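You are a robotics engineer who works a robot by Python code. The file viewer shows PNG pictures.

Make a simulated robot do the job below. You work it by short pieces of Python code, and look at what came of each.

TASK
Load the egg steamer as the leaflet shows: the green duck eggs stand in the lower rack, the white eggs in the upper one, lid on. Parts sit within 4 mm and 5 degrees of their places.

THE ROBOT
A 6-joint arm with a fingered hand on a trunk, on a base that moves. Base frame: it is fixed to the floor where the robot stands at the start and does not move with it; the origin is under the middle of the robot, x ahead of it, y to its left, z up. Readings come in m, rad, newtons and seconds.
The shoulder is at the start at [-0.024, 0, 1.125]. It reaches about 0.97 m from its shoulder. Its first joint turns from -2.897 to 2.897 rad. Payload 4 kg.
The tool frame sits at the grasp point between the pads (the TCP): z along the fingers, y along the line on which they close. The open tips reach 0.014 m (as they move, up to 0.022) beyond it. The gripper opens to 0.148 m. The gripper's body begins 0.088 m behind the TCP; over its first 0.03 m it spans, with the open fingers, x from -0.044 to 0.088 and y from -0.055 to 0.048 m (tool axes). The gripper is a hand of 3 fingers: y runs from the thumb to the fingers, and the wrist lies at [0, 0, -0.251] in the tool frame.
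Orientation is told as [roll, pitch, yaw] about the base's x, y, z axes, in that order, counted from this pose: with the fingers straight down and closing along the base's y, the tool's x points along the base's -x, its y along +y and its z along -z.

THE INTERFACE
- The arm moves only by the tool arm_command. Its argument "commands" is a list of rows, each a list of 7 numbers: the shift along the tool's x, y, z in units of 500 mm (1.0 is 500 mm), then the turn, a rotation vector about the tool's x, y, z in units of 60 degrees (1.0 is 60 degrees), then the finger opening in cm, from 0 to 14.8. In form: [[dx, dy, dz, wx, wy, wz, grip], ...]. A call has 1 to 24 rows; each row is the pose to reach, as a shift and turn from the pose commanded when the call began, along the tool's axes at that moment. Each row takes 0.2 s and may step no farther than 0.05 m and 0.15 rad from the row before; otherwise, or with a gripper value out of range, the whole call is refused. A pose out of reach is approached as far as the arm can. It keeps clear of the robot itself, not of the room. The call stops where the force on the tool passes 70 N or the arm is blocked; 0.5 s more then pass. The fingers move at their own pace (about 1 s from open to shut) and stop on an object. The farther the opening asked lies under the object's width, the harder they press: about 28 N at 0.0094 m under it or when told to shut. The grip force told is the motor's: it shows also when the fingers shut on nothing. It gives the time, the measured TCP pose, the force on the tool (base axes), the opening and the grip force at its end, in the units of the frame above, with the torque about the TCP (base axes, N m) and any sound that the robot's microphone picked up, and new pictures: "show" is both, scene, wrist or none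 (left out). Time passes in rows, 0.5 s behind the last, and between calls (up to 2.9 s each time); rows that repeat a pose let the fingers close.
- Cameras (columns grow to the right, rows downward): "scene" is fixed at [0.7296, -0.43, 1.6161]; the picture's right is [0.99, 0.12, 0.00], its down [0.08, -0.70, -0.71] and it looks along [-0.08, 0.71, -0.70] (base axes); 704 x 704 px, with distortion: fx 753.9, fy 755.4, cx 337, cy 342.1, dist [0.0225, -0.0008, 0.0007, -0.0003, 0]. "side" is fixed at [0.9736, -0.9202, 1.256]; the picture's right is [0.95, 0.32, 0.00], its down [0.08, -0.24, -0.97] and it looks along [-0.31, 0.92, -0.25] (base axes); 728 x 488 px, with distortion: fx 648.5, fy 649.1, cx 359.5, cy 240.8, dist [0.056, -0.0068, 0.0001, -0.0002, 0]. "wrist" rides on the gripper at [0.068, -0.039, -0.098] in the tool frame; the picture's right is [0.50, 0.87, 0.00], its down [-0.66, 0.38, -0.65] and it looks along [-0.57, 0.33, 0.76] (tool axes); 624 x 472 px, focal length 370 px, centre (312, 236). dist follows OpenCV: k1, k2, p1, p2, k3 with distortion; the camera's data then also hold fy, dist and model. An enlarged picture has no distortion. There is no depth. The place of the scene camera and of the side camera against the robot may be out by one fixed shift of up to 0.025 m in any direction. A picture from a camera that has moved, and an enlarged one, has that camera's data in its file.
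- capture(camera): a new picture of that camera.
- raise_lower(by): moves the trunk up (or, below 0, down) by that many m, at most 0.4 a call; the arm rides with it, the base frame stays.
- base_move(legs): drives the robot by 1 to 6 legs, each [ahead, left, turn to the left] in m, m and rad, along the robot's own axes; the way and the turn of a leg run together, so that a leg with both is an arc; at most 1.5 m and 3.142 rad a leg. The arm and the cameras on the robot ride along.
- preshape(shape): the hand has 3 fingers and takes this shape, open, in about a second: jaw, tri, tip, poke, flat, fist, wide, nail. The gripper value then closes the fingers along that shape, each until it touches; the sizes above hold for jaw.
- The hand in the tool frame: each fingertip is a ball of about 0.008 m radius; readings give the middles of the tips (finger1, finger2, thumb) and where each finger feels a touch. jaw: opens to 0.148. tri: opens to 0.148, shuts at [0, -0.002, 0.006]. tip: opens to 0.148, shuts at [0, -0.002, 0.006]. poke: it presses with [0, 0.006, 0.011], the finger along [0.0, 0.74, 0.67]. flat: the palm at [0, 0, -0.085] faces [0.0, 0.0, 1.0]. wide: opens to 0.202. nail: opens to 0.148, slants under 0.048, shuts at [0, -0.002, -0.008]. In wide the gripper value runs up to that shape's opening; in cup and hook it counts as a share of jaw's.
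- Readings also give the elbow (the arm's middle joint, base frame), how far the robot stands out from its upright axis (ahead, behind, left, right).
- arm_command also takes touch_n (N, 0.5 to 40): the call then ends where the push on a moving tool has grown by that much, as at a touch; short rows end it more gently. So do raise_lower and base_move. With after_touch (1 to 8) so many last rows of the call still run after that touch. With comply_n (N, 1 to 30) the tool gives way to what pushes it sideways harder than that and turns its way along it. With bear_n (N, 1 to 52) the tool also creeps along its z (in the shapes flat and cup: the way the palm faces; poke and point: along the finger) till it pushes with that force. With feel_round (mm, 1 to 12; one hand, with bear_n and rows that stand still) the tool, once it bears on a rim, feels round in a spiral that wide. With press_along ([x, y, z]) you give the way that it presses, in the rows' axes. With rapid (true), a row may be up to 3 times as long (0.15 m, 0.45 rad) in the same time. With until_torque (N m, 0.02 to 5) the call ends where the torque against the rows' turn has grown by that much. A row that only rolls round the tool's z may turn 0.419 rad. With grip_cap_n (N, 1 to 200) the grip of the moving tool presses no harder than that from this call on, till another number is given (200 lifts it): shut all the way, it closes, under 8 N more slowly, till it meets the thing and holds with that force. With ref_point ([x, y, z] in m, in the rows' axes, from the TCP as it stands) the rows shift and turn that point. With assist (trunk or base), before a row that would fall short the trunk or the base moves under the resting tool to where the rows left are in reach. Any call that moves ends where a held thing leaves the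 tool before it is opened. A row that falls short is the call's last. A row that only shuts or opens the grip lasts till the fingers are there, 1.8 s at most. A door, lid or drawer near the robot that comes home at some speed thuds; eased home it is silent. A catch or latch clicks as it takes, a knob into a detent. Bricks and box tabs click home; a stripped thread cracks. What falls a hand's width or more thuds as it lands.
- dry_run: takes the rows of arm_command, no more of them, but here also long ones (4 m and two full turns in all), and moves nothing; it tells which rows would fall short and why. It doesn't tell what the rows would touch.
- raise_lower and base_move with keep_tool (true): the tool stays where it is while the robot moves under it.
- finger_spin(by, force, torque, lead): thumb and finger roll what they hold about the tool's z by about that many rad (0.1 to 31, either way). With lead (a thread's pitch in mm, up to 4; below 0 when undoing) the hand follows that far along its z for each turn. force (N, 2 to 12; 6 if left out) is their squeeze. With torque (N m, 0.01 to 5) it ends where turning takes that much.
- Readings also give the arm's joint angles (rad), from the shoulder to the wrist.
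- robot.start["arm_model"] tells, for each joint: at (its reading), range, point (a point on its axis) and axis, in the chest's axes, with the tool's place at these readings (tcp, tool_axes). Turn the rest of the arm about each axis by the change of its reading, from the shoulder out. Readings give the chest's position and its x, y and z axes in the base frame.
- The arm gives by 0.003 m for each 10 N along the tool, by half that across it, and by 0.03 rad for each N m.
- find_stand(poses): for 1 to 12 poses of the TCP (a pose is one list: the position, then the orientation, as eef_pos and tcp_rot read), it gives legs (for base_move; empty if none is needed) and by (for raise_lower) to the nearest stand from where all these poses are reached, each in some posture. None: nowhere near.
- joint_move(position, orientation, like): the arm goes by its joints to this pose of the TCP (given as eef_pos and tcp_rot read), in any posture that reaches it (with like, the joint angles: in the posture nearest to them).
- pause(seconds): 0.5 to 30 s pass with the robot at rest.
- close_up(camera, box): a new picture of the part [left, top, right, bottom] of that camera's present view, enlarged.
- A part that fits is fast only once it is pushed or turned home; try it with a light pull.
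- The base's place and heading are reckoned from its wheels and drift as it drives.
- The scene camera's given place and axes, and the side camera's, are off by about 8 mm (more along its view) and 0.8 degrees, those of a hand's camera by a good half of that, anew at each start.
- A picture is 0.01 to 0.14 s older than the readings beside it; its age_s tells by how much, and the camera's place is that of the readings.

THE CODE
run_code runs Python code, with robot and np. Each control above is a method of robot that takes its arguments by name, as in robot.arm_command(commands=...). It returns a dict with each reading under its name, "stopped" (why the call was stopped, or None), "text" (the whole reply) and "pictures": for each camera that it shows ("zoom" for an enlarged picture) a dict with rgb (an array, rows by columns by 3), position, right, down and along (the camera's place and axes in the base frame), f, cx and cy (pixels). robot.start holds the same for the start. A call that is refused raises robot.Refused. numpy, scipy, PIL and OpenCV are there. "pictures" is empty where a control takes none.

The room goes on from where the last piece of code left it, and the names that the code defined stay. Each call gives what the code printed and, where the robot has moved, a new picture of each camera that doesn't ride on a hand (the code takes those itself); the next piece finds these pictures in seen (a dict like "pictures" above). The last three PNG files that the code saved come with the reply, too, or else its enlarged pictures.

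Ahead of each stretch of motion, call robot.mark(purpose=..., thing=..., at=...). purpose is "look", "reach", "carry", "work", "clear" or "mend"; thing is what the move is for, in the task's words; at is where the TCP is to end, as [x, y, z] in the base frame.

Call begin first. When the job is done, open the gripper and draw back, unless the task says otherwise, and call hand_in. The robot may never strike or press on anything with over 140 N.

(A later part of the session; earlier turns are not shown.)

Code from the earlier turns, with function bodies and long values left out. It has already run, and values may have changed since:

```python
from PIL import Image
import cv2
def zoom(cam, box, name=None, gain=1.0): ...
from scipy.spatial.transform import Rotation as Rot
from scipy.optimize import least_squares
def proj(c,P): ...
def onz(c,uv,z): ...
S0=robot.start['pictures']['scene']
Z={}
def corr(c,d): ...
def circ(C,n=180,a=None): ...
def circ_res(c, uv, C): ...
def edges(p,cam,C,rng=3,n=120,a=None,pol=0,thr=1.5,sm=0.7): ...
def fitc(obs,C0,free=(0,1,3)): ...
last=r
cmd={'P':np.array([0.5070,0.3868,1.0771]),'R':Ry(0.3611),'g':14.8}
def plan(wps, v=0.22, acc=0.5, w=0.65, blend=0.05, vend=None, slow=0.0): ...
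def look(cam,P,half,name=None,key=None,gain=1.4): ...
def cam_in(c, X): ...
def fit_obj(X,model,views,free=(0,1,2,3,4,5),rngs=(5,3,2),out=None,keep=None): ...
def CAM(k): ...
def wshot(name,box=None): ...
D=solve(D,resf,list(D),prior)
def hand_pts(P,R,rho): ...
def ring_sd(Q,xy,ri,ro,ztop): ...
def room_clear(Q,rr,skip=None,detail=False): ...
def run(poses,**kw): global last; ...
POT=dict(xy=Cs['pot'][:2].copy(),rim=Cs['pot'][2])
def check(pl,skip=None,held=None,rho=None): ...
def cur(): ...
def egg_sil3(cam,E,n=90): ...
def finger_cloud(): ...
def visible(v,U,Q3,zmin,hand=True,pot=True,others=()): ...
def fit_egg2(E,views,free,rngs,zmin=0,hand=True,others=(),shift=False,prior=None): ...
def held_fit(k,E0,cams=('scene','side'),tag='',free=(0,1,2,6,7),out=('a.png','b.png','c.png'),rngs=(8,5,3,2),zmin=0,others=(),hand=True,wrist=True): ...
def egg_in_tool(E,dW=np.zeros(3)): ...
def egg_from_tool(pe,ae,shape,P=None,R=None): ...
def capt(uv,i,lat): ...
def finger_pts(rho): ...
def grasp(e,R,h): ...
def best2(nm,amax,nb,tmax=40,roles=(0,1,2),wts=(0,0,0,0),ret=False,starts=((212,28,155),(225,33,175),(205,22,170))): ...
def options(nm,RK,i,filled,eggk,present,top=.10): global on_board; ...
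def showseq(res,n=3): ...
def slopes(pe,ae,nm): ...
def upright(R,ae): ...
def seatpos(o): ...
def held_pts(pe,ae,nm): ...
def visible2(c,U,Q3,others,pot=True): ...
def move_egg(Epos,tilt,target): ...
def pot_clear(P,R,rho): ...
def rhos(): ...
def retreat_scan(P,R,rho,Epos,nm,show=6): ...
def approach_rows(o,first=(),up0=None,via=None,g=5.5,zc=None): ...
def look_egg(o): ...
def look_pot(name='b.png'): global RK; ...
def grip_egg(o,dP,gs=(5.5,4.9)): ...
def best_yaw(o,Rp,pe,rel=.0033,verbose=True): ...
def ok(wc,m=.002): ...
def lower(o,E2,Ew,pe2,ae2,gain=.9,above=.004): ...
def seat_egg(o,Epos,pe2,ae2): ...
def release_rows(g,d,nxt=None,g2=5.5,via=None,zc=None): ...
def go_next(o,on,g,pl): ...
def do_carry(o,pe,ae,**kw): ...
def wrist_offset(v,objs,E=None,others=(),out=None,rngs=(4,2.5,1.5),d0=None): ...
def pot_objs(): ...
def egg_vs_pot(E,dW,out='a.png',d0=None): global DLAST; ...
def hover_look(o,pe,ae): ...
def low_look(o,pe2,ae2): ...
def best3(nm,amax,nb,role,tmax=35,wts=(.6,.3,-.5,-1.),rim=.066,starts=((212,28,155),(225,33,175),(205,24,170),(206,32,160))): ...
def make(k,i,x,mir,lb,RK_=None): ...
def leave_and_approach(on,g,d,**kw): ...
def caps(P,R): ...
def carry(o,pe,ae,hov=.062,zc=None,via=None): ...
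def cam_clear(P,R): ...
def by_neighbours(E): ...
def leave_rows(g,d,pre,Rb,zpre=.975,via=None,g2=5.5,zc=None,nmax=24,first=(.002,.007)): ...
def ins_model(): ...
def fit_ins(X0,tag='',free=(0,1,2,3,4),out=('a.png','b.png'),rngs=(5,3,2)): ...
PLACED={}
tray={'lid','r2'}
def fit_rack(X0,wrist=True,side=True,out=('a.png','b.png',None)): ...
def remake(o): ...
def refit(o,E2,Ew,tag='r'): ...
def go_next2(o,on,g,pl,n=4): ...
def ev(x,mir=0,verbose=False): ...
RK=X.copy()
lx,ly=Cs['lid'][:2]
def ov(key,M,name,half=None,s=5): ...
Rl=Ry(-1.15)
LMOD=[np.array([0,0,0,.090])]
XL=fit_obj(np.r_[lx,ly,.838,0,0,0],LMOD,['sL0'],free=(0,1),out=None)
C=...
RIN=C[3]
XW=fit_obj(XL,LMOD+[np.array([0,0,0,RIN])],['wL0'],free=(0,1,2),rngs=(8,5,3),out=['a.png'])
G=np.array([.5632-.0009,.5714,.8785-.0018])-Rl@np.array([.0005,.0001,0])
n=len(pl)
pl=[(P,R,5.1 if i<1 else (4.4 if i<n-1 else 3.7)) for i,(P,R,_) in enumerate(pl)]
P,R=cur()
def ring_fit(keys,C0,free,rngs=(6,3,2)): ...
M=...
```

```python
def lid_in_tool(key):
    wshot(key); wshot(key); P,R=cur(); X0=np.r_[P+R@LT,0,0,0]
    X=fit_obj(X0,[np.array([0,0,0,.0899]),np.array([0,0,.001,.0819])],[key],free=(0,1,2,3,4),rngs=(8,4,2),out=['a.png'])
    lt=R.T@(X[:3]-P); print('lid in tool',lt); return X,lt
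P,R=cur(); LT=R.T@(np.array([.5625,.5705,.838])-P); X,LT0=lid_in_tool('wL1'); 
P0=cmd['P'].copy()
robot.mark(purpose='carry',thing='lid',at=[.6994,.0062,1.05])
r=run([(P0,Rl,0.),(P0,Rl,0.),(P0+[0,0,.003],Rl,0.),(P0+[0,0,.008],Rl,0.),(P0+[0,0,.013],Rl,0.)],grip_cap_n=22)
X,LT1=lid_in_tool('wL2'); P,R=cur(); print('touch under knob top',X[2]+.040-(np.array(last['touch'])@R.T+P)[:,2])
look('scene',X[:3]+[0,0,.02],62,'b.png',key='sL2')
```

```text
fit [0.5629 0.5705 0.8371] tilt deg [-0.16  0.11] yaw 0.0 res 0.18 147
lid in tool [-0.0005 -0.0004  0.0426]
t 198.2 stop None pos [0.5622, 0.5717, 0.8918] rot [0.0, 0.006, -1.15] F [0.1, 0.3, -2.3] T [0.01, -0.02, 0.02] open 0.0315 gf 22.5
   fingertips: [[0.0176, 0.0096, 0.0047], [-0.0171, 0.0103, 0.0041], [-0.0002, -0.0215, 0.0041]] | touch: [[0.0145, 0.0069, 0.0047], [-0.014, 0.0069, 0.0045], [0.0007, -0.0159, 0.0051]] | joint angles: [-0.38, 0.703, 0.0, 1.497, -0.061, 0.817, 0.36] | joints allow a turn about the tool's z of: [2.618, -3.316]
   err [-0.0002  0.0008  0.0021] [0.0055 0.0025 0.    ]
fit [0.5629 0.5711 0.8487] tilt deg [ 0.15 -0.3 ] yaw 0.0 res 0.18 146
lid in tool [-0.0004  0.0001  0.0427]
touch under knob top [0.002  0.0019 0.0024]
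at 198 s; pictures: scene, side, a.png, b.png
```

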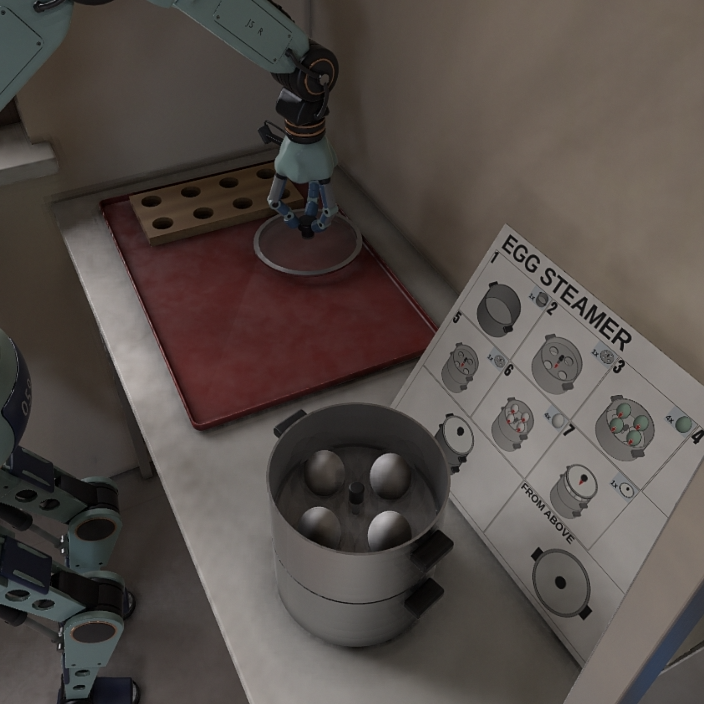

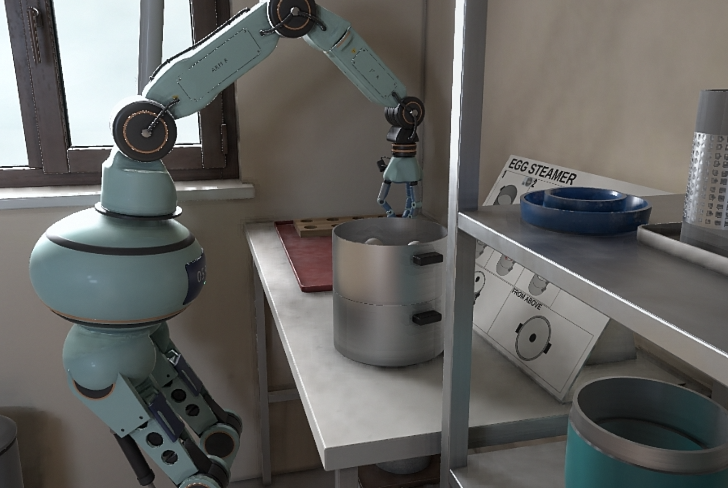

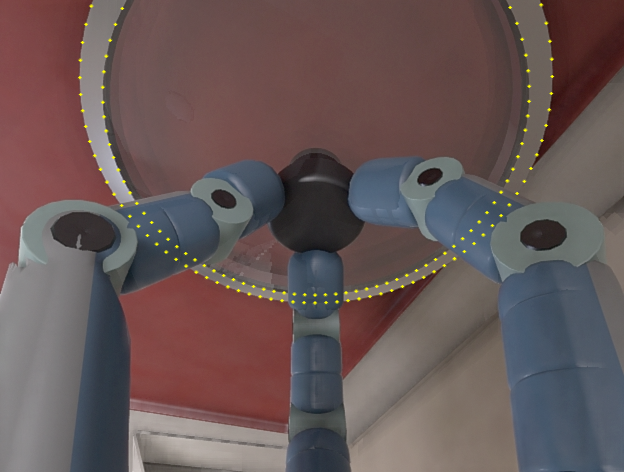

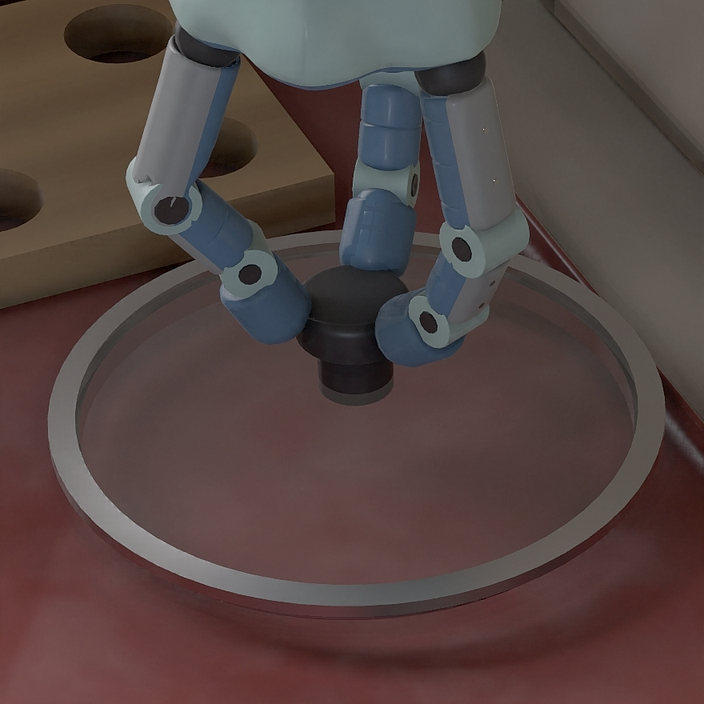

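```python
tray.discard('lid')
a_=np.linspace(0,2*np.pi,48,endpoint=False)
HL=(np.concatenate([np.c_[.088*np.cos(a_),.088*np.sin(a_),np.full(48,.0445)],np.c_[.082*np.cos(a_),.082*np.sin(a_),np.full(48,.054)]]),np.full(96,.002))
Hl=np.array([.6994+.0015,.0060,1.073])
Pa=cmd['P']
wps=[(np.r_[Pa[0]-.004,Pa[1]-.01,.99],Rl,None),(np.array([.625,.25,1.105]),Rl,None),(np.r_[Hl[:2],1.105],Rl,None),(Hl,Rl,None)]
pl=[(P,R,0.) for P,R,_ in plan(wps,v=.19,acc=.28,blend=[.06,.1,.028])]
wc=check(pl,held=HL,rho=.022); print(wc)
for P,R,_ in pl: print(P.round(3),{k:round(v*1e3) for k,v in room_clear(HL[0]@R.T+P,HL[1],None,True).items() if v<.06}, round(float((ring_sd(HL[0]@R.T+P,POT['xy'],.0859,.0885,POT['rim'])-HL[1]).min())*1e3))
```

```text
rows 22 step 0.037 turn 0.000 dq [0.08 0.07 0.   0.09 0.01 0.05 0.08] J6min 0.82 J7 -0.78 0.36 q end [ 0.69  0.54  0.    1.27  0.09  1.23 -0.78]
   near {'board': -3, 'pot': 11}
{'wallL': 0.2385081634216977, 'wallR': 0.05825480002374628, 'board': -0.0032775000000001536, 'leaf': 0.0977837349993884, 'post': 0.220960314551038, 'pot': 0.011443162418912786}
[0.562 0.57  0.897] {'wallR': 58, 'board': -3} 402
[0.561 0.568 0.916] {'wallR': 60, 'board': 16} 400
[0.56  0.564 0.945] {'board': 45} 397
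[0.562 0.55  0.979] {} 382
[0.567 0.522 1.003] {} 354
[0.574 0.489 1.017] {} 320
[0.581 0.455 1.029] {} 286
[0.588 0.421 1.042] {} 251
[0.596 0.388 1.054] {} 217
[0.603 0.353 1.067] {} 183
[0.61  0.319 1.079] {} 150
[0.618 0.285 1.089] {} 118
[0.627 0.25  1.096] {} 88
[0.637 0.215 1.102] {} 61
[0.647 0.18  1.104] {} 44
[0.658 0.144 1.105] {} 43
[0.669 0.109 1.105] {} 43
[0.68  0.074 1.105] {} 43
[0.691 0.039 1.105] {} 43
[0.699 0.013 1.098] {} 36
[0.701 0.006 1.081] {} 19
[0.701 0.006 1.073] {} 11
at 198 s; pictures: none, as the robot has not moved
```

```python
r=run(pl)
X,LT2=lid_in_tool('wL3'); P,R=cur()
look('scene',X[:3],112,key='sL3'); look('side',X[:3]+[0,0,-.01],75,key='dL3')
XF=fit_obj(X+[-.0015,0,.001,0,0,0],[np.array([0,0,0,.0899])],['sL3','dL3'],free=(0,1,2,3,4),rngs=(8,4,2),out=['b.png','c.png'])
```

```text
t 201.5 stop stopped in row 15: the held thing left the tool; the commanded pose is now the measured one pos [0.6275, 0.2502, 1.1016] rot [0.0, 0.007, -1.149] F [-0.2, -0.2, 0.1] T [-0.01, 0.01, -0.01] open 0.0089 gf 0.1
   fingertips: [[0.011, 0.0062, 0.0057], [-0.0097, 0.0064, 0.0049], [0.0007, -0.0127, 0.0055]] | joint angles: [0.248, 0.236, 0.0, 1.641, 0.047, 1.138, -0.325] | joints allow a turn about the tool's z of: [3.316, -2.618] | heard: thud | stopped in row 15: the held thing left the tool; the commanded pose is now the measured one
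   err [0. 0. 0.] [0. 0. 0.]
fit [0.6089 0.242  1.0662] tilt deg [11.07 -5.85] yaw 0.0 res 0.67 47
lid in tool [ 0.0012 -0.0198  0.0339]
fit [0.6097 0.2373 1.0785] tilt deg [ 2.65 -3.02] yaw 0.0 res 0.26 16
at 202 s; pictures: scene, side, a.png, b.png, c.png
```

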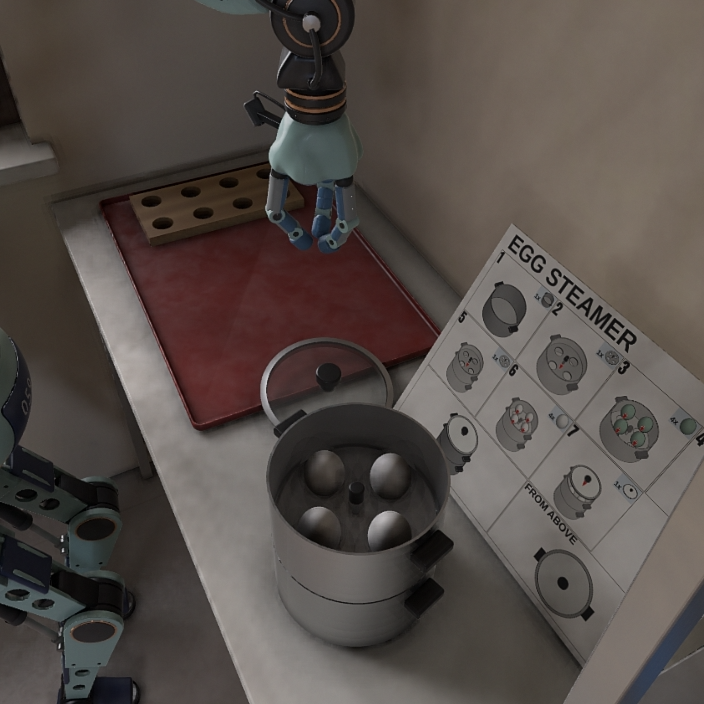

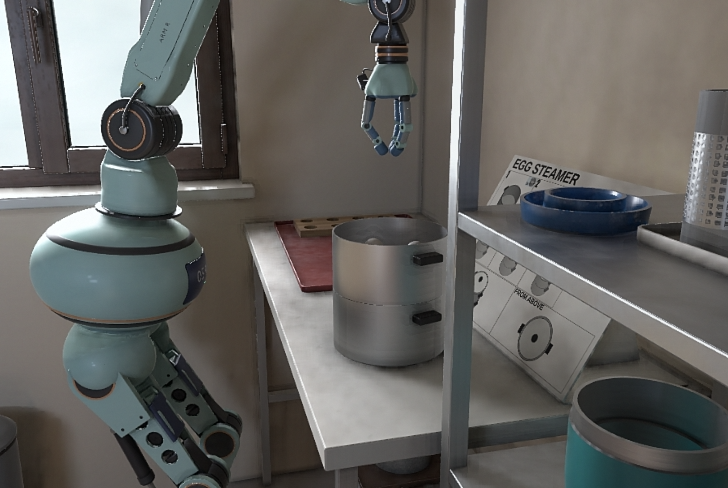

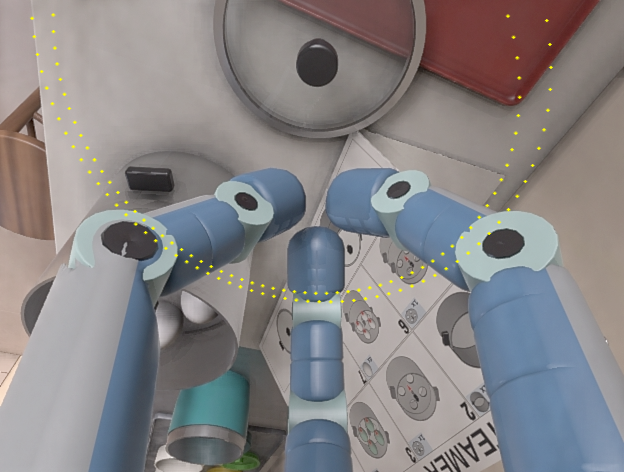

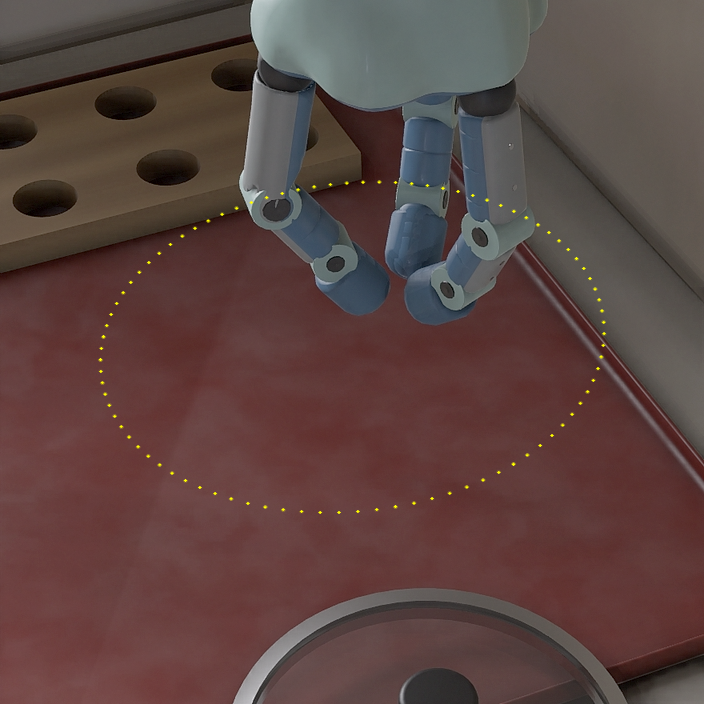

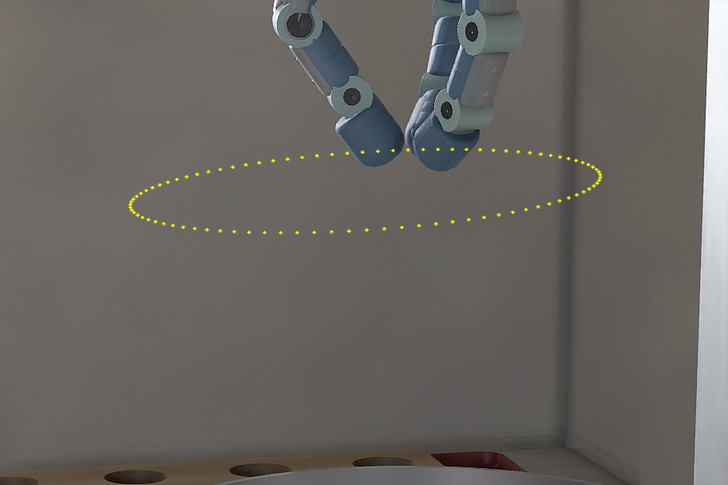

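```python
key='sp%.1f'%last['t']
look('scene',np.r_[POT['xy'],POT['rim']-.03],100,key=key); c=CAM(key)
C=np.r_[POT['xy'],POT['rim'],.0859]; C,e_=fitc([(c,edges(Z[key],c,C,rng=3,pol=1))],C,free=(0,1)); print('rim',C[:2],round(e_,2))
for i in sorted(PLACED):
    E,_,obs,e_,sd=fit_egg2(PLACED[i],[key],(0,1,6,7),(5,3,2),zmin=RK[2]+.003,hand=False,others=[PLACED[j] for j in PLACED if j!=i])
    print(' egg',i,E[:3],'tilt',np.degrees(E[6:8]).round(1),round(e_,2),obs[0][1].sum())
Z['sF']=zoom('scene',[240,310,420,490],'a.png',1.5)
wshot('wF'); wshot('wFz',[190,0,450,197]); Image.fromarray(np.clip(255*(Z['wFz']['rgb']/255.)**(1/1.4),0,255).astype(np.uint8)).save('b.png')
s0=robot.start['pictures']['scene']['rgb']; s1=seen['scene']['rgb']
Image.fromarray(np.stack([s0.mean(2),s1.mean(2),s1.mean(2)],2).astype(np.uint8)).resize((1056,1056)).save('c.png')
cs=corr(S0,D['s']); print(onz(cs,np.array([[327.,372.]]),.872), onz(CAM('wF'),np.array([[316.,66.]]),.872))
```

```text
rim [0.6994 0.0062] 0.12
 egg 0 [0.7309 0.0428 0.9541] tilt [-1.2 -1.3] 0.1 66
 egg 1 [0.662  0.0384 0.9541] tilt [0.7 0.3] 0.12 60
 egg 2 [ 0.6659 -0.0306  0.9541] tilt [-1.2 -0.9] 0.06 54
 egg 3 [ 0.7351 -0.0266  0.9541] tilt [-0.9 -1.8] 0.07 52
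[[0.6361 0.2575 0.872 ]] [[0.6419 0.2426 0.872 ]]
at 202 s; pictures: a.png, b.png, c.png
```

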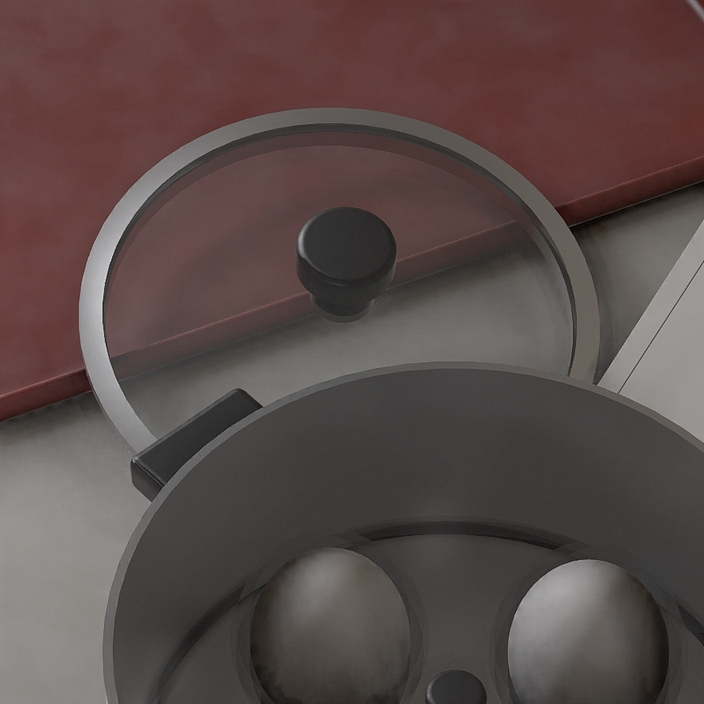

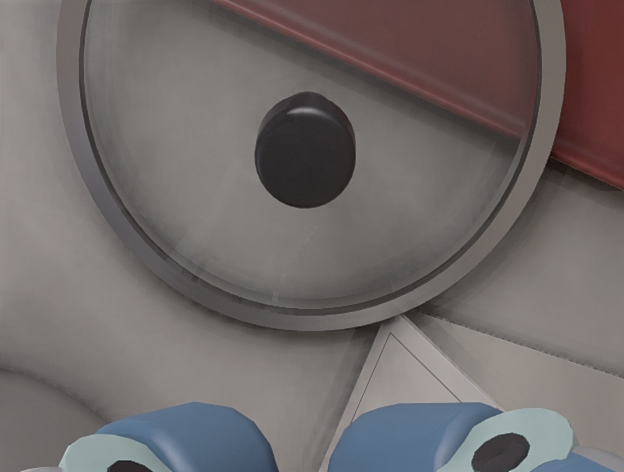

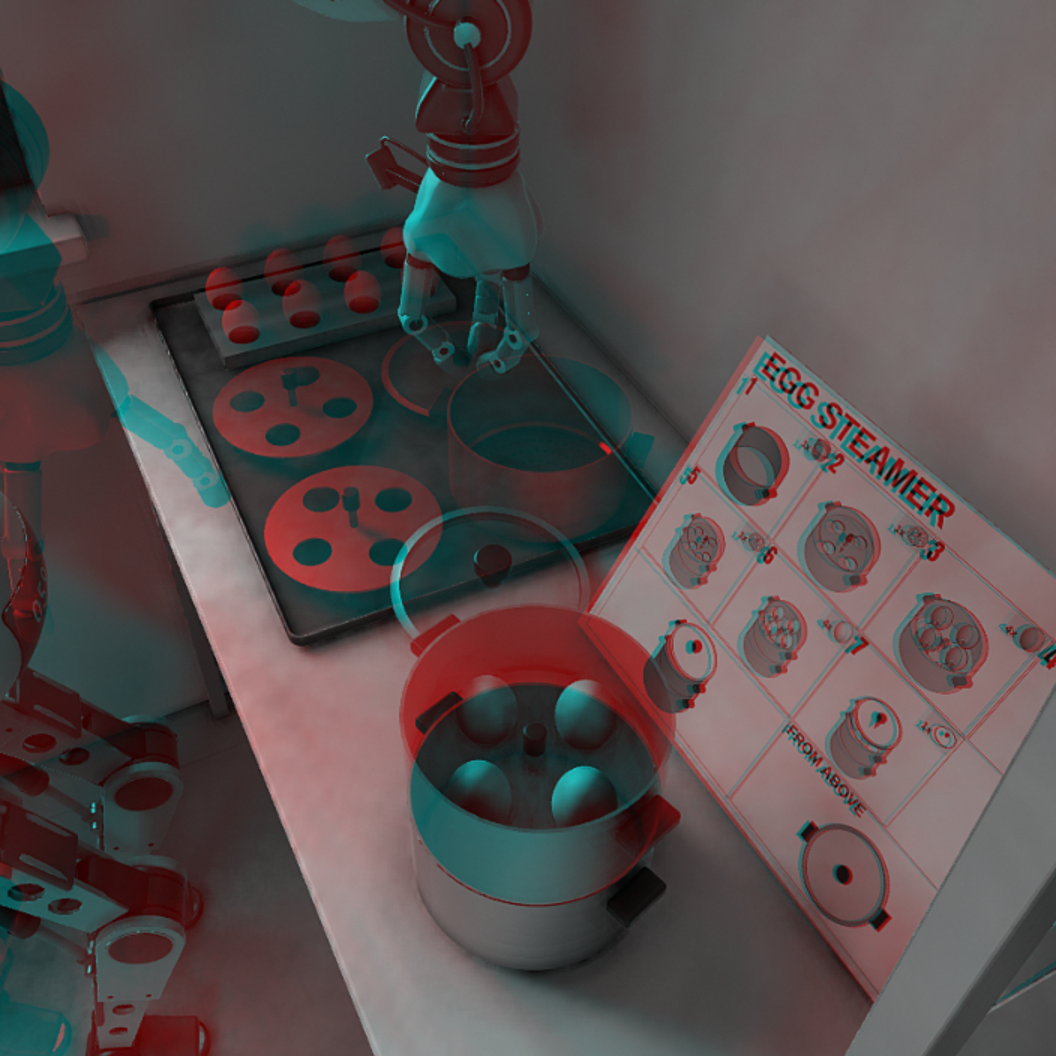

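```python
LIDM=[np.array([0,0,0,.0899]),np.array([0,0,.001,.0819])]
cs=CAM('sF')
# first guess from hand-picked rim points
ps=np.array([[79,315],[110,220],[200,140],[335,108],[470,137],[560,212],[600,330],[105,420]],float)
pw=np.array([[56,55],[85,190],[165,285],[300,331],[420,305],[520,222],[566,70]],float)
def f(x):
    Y=np.r_[x,0]; return np.r_[circ_res(cam_in(cs,Y),ps,LIDM[0]),circ_res(cam_in(CAM('wFz'),Y),pw,LIDM[0])]
s=least_squares(f,[.637,.26,.845,.1,0],x_scale=[.001]*3+[.01]*2); print(s.x,np.round(s.fun,1))
XT=np.r_[s.x,0]
XT=fit_obj(XT,LIDM[:1],['sF','wFz'],free=(0,1,2,3,4),rngs=(5,3,2),out=['a.png','b.png'])
Xs=fit_obj(XT,LIDM[:1],['sF'],free=(0,1,2,3,4),rngs=(3,2)); Xw=fit_obj(XT,LIDM[:1],['wFz'],free=(0,1,2,3,4),rngs=(3,2))
KM=[np.array([0,0,.040,.0145]),np.array([0,0,.038,.0165]),np.array([0,0,.0275,.0165]),np.array([0,0,.0135,.011])]
def ov2(key,X,M,name,half=70,s=4):
    c=cam_in(CAM(key),X); im=np.clip(255*(Z[key]['rgb']/255.)**(1/1.9),0,255).astype(np.uint8); u0=proj(c,[0,0,.028])[0]
    x0,y0=int(max(u0[0]-half,0)),int(max(u0[1]-half,0)); im=cv2.resize(im[y0:y0+2*half,x0:x0+2*half],None,fx=s,fy=s,interpolation=cv2.INTER_CUBIC)
    for C in M:
        for u in proj(c,circ(C,40)): cv2.circle(im,(int(((u[0]-x0+.5)*s-.5)*16),int(((u[1]-y0+.5)*s-.5)*16)),16,(255,255,0),-1,cv2.LINE_AA,4)
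    if name: Image.fromarray(im).save(name)
    return im
Image.fromarray(np.concatenate([ov2('sF',XT,KM,None,75),ov2('wFz',XT,KM,None,75)],1)).save('c.png')
```

```text
[0.6375 0.248  0.846  0.14   0.0551] [-0.5 -1.  -0.8 -0.4  1.8  0.3 -1.3  0.6 -0.9  2.2  1.9 -1.9 -2.8  2.1  0.7]
fit [0.637  0.2484 0.846 ] tilt deg [7.71 4.24] yaw 0.0 res 0.31 172
fit [0.6369 0.2509 0.8448] tilt deg [6.72 4.17] yaw 0.0 res 0.07 100
fit [0.6374 0.2489 0.8446] tilt deg [6.44 4.27] yaw 0.0 res 0.07 84
at 202 s; pictures: a.png, b.png, c.png
```

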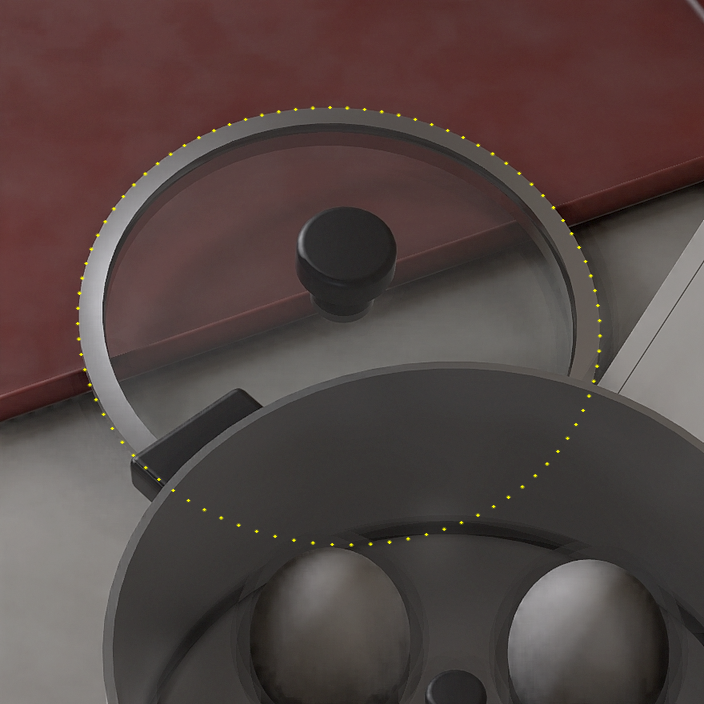

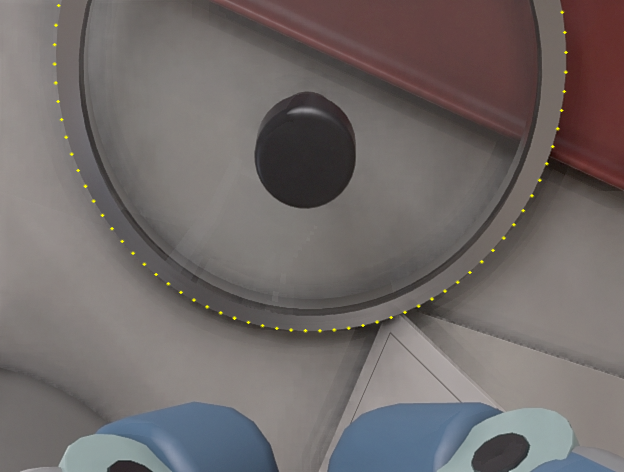

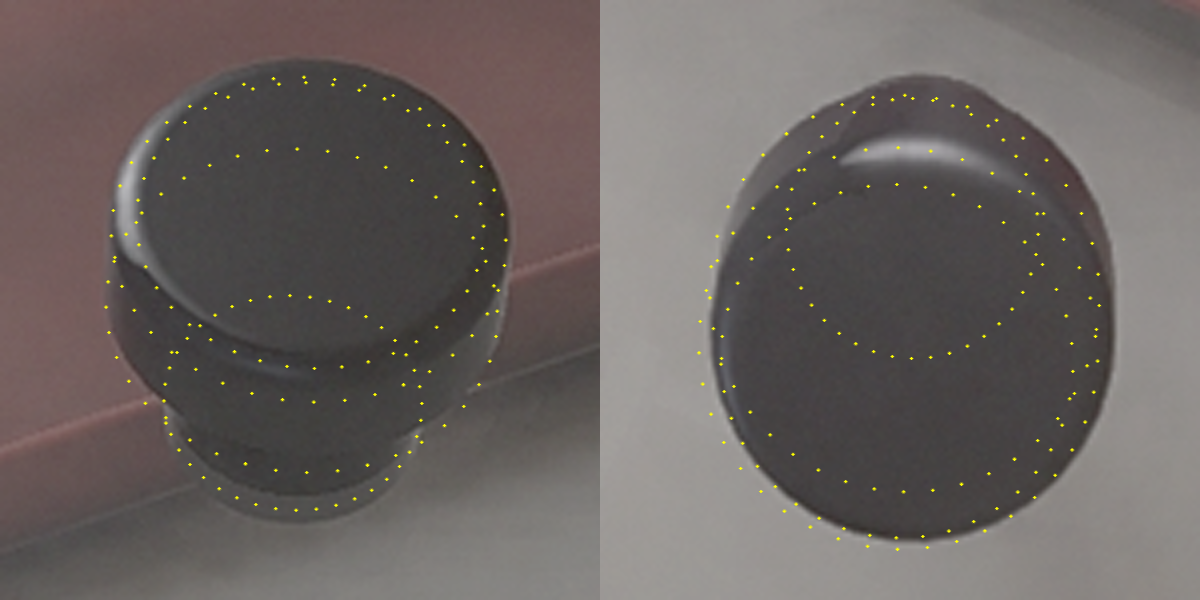

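```python
XT=np.r_[(Xs[:3]+Xw[:3])/2,(Xs[3:5]+Xw[3:5])/2,0]
Rt=Rot.from_rotvec([XT[3],XT[4],0]).as_matrix(); Rg=Rt@Rl; nz=Rt[:,2]
HG=.030
Gt=XT[:3]+nz*HG; Ht=Gt+nz*.035
pl=plan([(Gt+nz*.10,Rg,4.8),(Ht,Rg,4.8)],v=.16,acc=.35,blend=.03)
pl=[(P,R,4.8) for P,R,_ in pl]
wc=check(pl); print(wc, Gt)
print(room_clear(*hand_pts(Gt,Rg,.032),None,True), (ring_sd(hand_pts(Gt,Rg,.032)[0],POT['xy'],.0859,.125,POT['rim'])-hand_pts(Gt,Rg,.032)[1]).min())
robot.mark(purpose='mend',thing='lid',at=Gt.tolist())
r=run(pl,grip_cap_n=7.5)
wshot('wG0'); wshot('wG0'); P,R=cur()
Xw=fit_obj(XT,LIDM[:1],['wG0'],free=(0,1,2,3,4),rngs=(8,4,2),out=['a.png'])
Xw2=fit_obj(XT,LIDM[:1],['wG0'],free=(0,1,2),rngs=(8,4,2))
print('lid in tool',R.T@(Xw[:3]-P),R.T@(Xw2[:3]-P),'axis',R.T@Rot.from_rotvec([Xw[3],Xw[4],0]).as_matrix()[:,2])
ov2('wG0',Xw2,KM,'b.png',70,5)
```

```text
rows 8 step 0.032 turn 0.032 dq [0.02 0.06 0.   0.02 0.04 0.07 0.05] J6min 0.81 J7 -0.52 -0.32 q end [ 0.3   0.57  0.    1.72  0.22  0.81 -0.52]
   near {}
{'wallL': 0.5461482719802286, 'wallR': 0.18971267444269185, 'board': 0.04602276475374566, 'leaf': 0.06927615879673141, 'post': 0.43930698747069113, 'pot': 0.09371531561042823} [0.6393 0.2464 0.8744]
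{'wallL': 0.5687874333274102, 'wallR': 0.18968910833608427, 'board': 0.011347839889602626, 'leaf': 0.055336834153555656, 'post': 0.45029098756717384} 0.06096552862423775
t 203.7 stop None pos [0.6437, 0.2423, 0.9082] rot [-0.018, 0.136, -1.15] F [0.2, -0.3, -0.1] T [-0.02, -0.01, -0.01] open 0.0463 gf 0.1
   fingertips: [[0.0272, 0.0162, 0.0065], [-0.0274, 0.0156, 0.0065], [0.0004, -0.0322, 0.0058]] | joint angles: [0.305, 0.571, 0.0, 1.717, 0.225, 0.808, -0.525] | joints allow a turn about the tool's z of: [3.491, -2.443]
   err [ 0.0018 -0.0001 -0.0009] [ 0.002  -0.0017  0.0011]
fit [0.6386 0.2498 0.8441] tilt deg [6.56 4.31] yaw 0.0 res 0.11 63
fit [0.6386 0.2498 0.844 ] tilt deg [6.58 4.22] yaw 0.0 res 0.09 63
lid in tool [0.0006 0.0008 0.0635] [0.0006 0.0007 0.0635] axis [ 0.0018  0.0024 -1.    ]
at 204 s; pictures: scene, side, a.png, b.png
```

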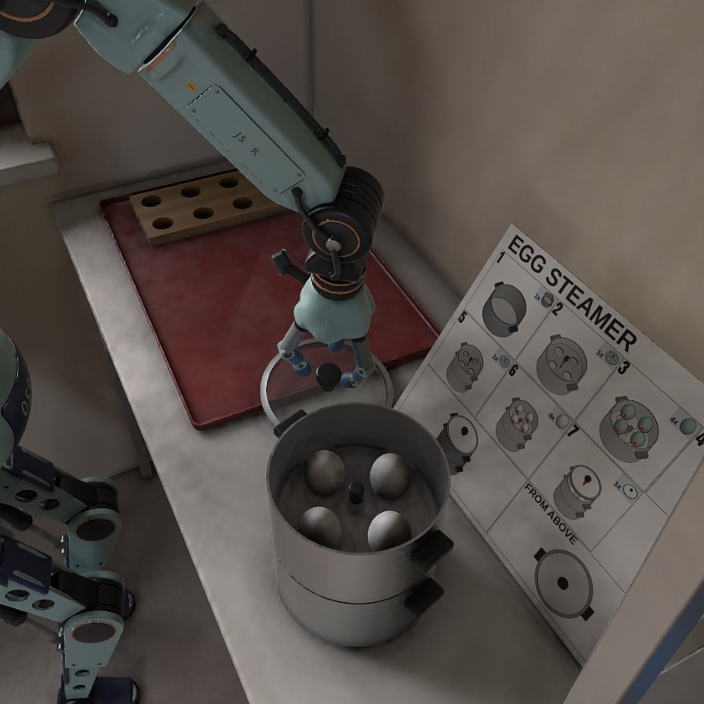

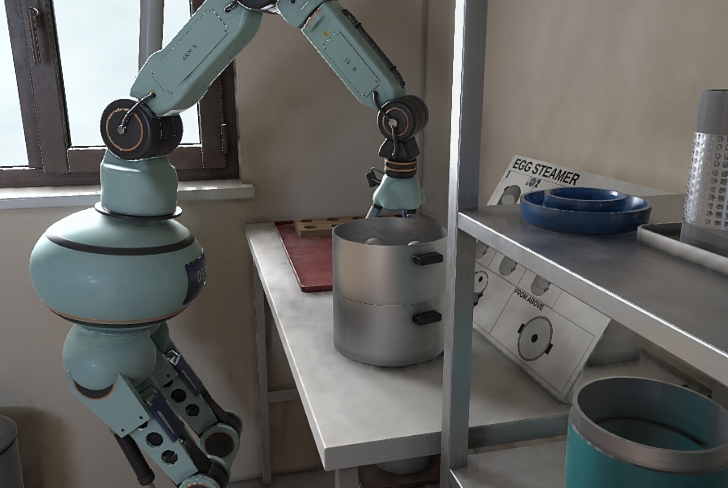

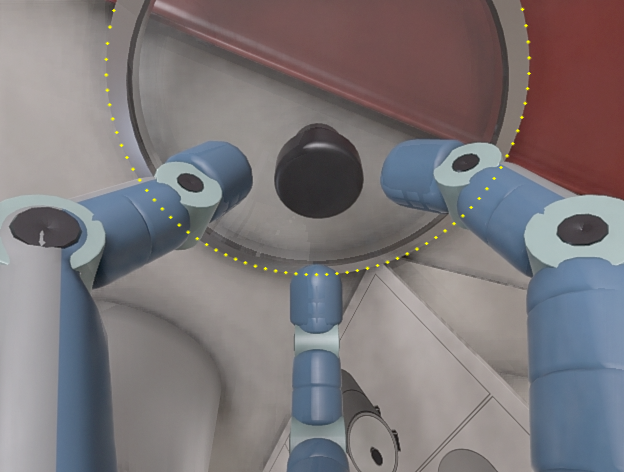

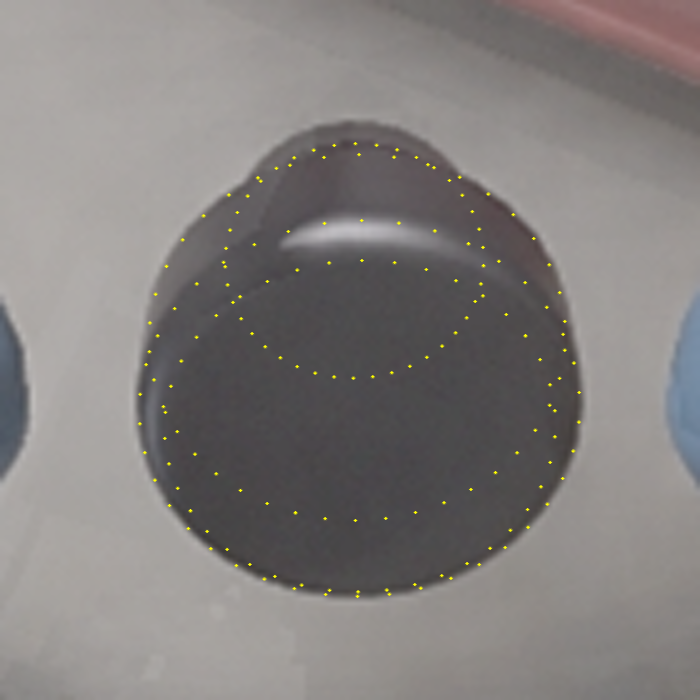

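```python
G2=cmd['P']+Rg@np.array([.0005,.0006,.0335]); P0=cmd['P'].copy()
pl=[(P0+(G2-P0)*s,Rg,gg) for s,gg in ((.14,4.8),(.28,4.8),(.42,4.3),(.56,4.3),(.7,4.3),(.84,3.9),(.94,3.9),(1,3.9))]
r=run(pl,touch_n=3.)
def lid_w(key,X0,out='a.png'):
    wshot(key); wshot(key); P,R=cur()
    X=fit_obj(X0,LIDM[:1],[key],free=(0,1,2,3,4),rngs=(8,4,2),out=[out])
    lt=R.T@(X[:3]-P); ax=R.T@Rot.from_rotvec([X[3],X[4],0]).as_matrix()[:,2]; print('lid in tool',lt,'axis',ax)
    Ro=Rot.from_rotvec([X[3],X[4],0]).as_matrix()
    for nm in ('fingertips','touch'):
        if nm in last:
            T=np.array([t for t in last[nm] if t is not None and len(t)==3])
            if len(T): L=(T@R.T+P-X[:3])@Ro; print(' ',nm,'r',np.hypot(L[:,0],L[:,1]).round(4),'z',L[:,2].round(4))
    return X,lt,ax
Xw,lt,ax=lid_w('wG1',Xw); ov2('wG1',Xw,KM,'b.png',90,4)
look('scene',Xw[:3]+[0,0,.025],40,'c.png',key='sG1')
```

```text
t 205.6 stop None pos [0.6402, 0.246, 0.8738] rot [-0.018, 0.136, -1.15] F [0.1, 0.2, 0.1] T [0.02, 0.02, 0.0] open 0.0398 gf 0.1
   fingertips: [[0.0238, 0.0122, 0.0065], [-0.0242, 0.013, 0.0055], [-0.0002, -0.0282, 0.0062]] | joint angles: [0.295, 0.628, 0.0, 1.728, 0.241, 0.74, -0.538] | joints allow a turn about the tool's z of: [3.491, -2.443]
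   err [ 0.0004 -0.001  -0.0022] [ 0.002  -0.0017  0.0011]
fit [0.6379 0.2499 0.8433] tilt deg [6.47 4.3 ] yaw 0.0 res 0.09 65
lid in tool [0.0008 0.0005 0.0305] axis [ 0.0035  0.0025 -1.    ]
  fingertips r [0.0257 0.028  0.0288] z [0.0241 0.0249 0.0242]
at 206 s; pictures: scene, side, a.png, b.png, c.png
```

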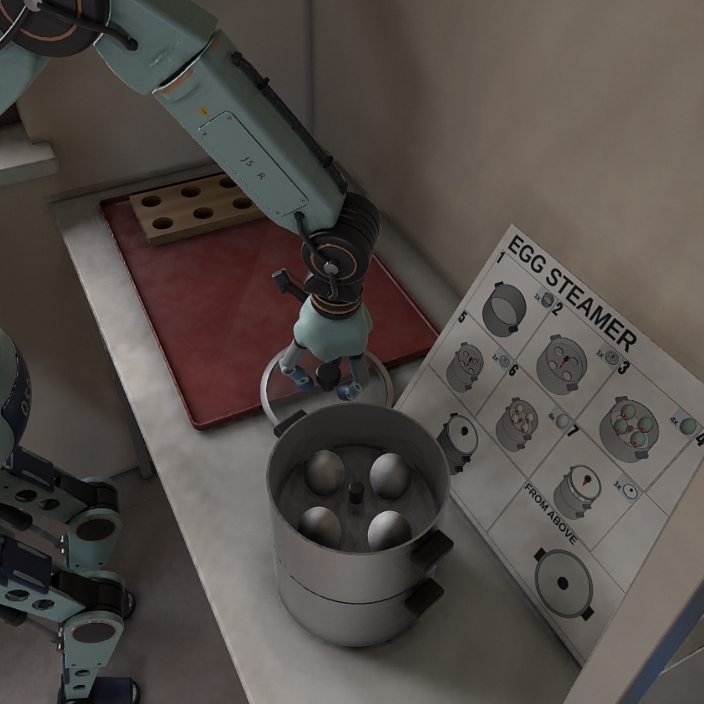

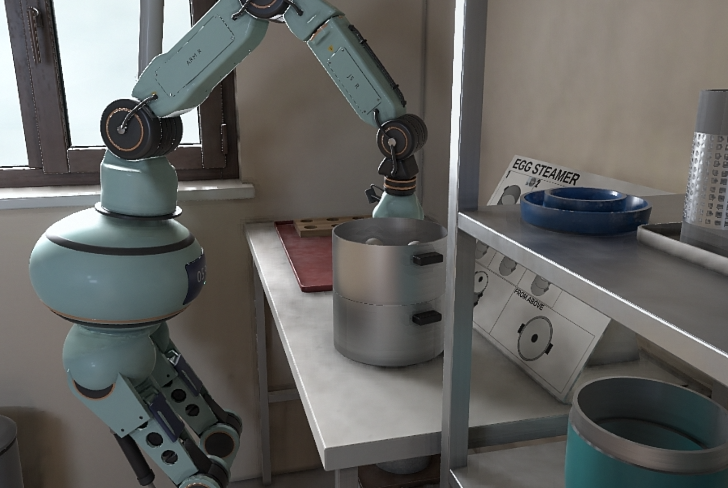

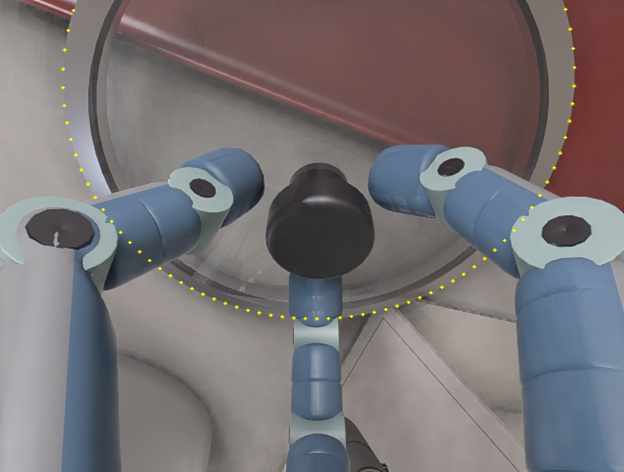

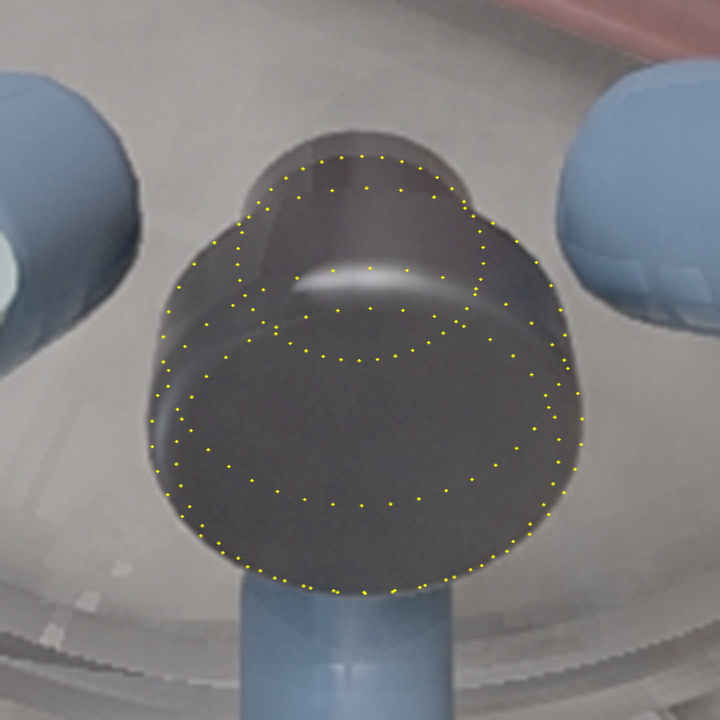

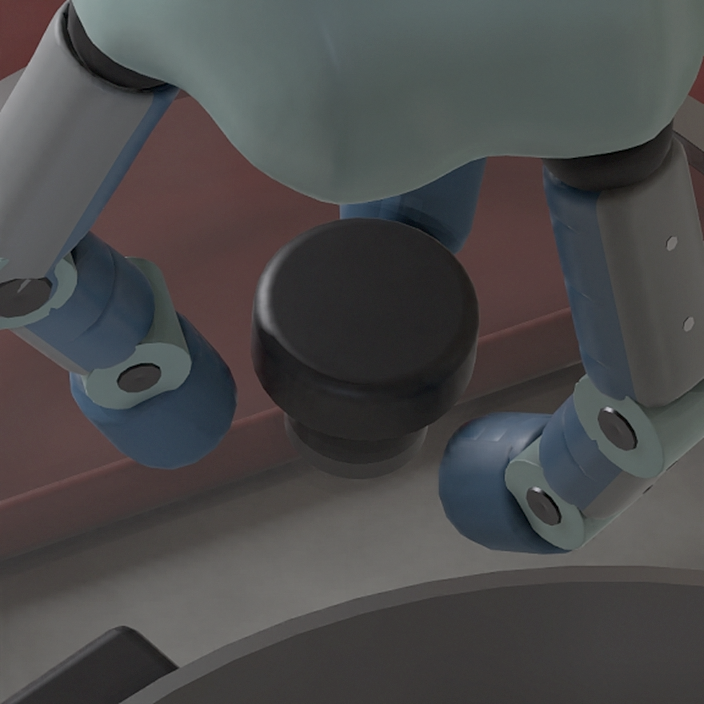

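```python
G3=cmd['P']+Rg@np.array([.0003,.0002,.001])
r=run([(G3,Rg,3.9),(G3,Rg,0.),(G3,Rg,0.),(G3,Rg,0.)],grip_cap_n=7.5)
Xw,lt,ax=lid_w('wG2',Xw); ov2('wG2',Xw,KM,'b.png',90,4)
look('scene',Xw[:3]+[0,0,.025],40,'c.png',key='sG2')
```

```text
t 207.6 stop None pos [0.6402, 0.2478, 0.8735] rot [-0.018, 0.136, -1.152] F [0.1, -0.3, 0.0] T [0.01, 0.01, -0.03] open 0.0284 gf 5.1
   mean force: [0.03, 0.07, -0.26] | fingertips: [[0.0159, 0.0087, 0.0049], [-0.0167, 0.0101, 0.0058], [-0.0004, -0.0216, 0.0047]] | touch: [[0.0132, 0.0078, -0.0004], [-0.0143, 0.0089, 0.0025], [-0.0011, -0.0167, -0.0016]] | joint angles: [0.291, 0.628, 0.0, 1.728, 0.241, 0.738, -0.536] | joints allow a turn about the tool's z of: [3.491, -2.443]
   err [ 0.0004  0.0004 -0.0015] [ 0.002  -0.0017 -0.0009]
fit [0.64   0.2422 0.8417] tilt deg [12.07  5.7 ] yaw 0.0 res 0.3 69
lid in tool [-0.0089 -0.0015  0.0309] axis [-0.0962 -0.0141 -0.9953]
  fingertips r [0.0292 0.0131 0.0226] z [0.0234 0.0256 0.0256]
  touch r [0.0269 0.0111 0.0183] z [0.0289 0.0287 0.0318]
at 208 s; pictures: scene, side, a.png, b.png, c.png
```

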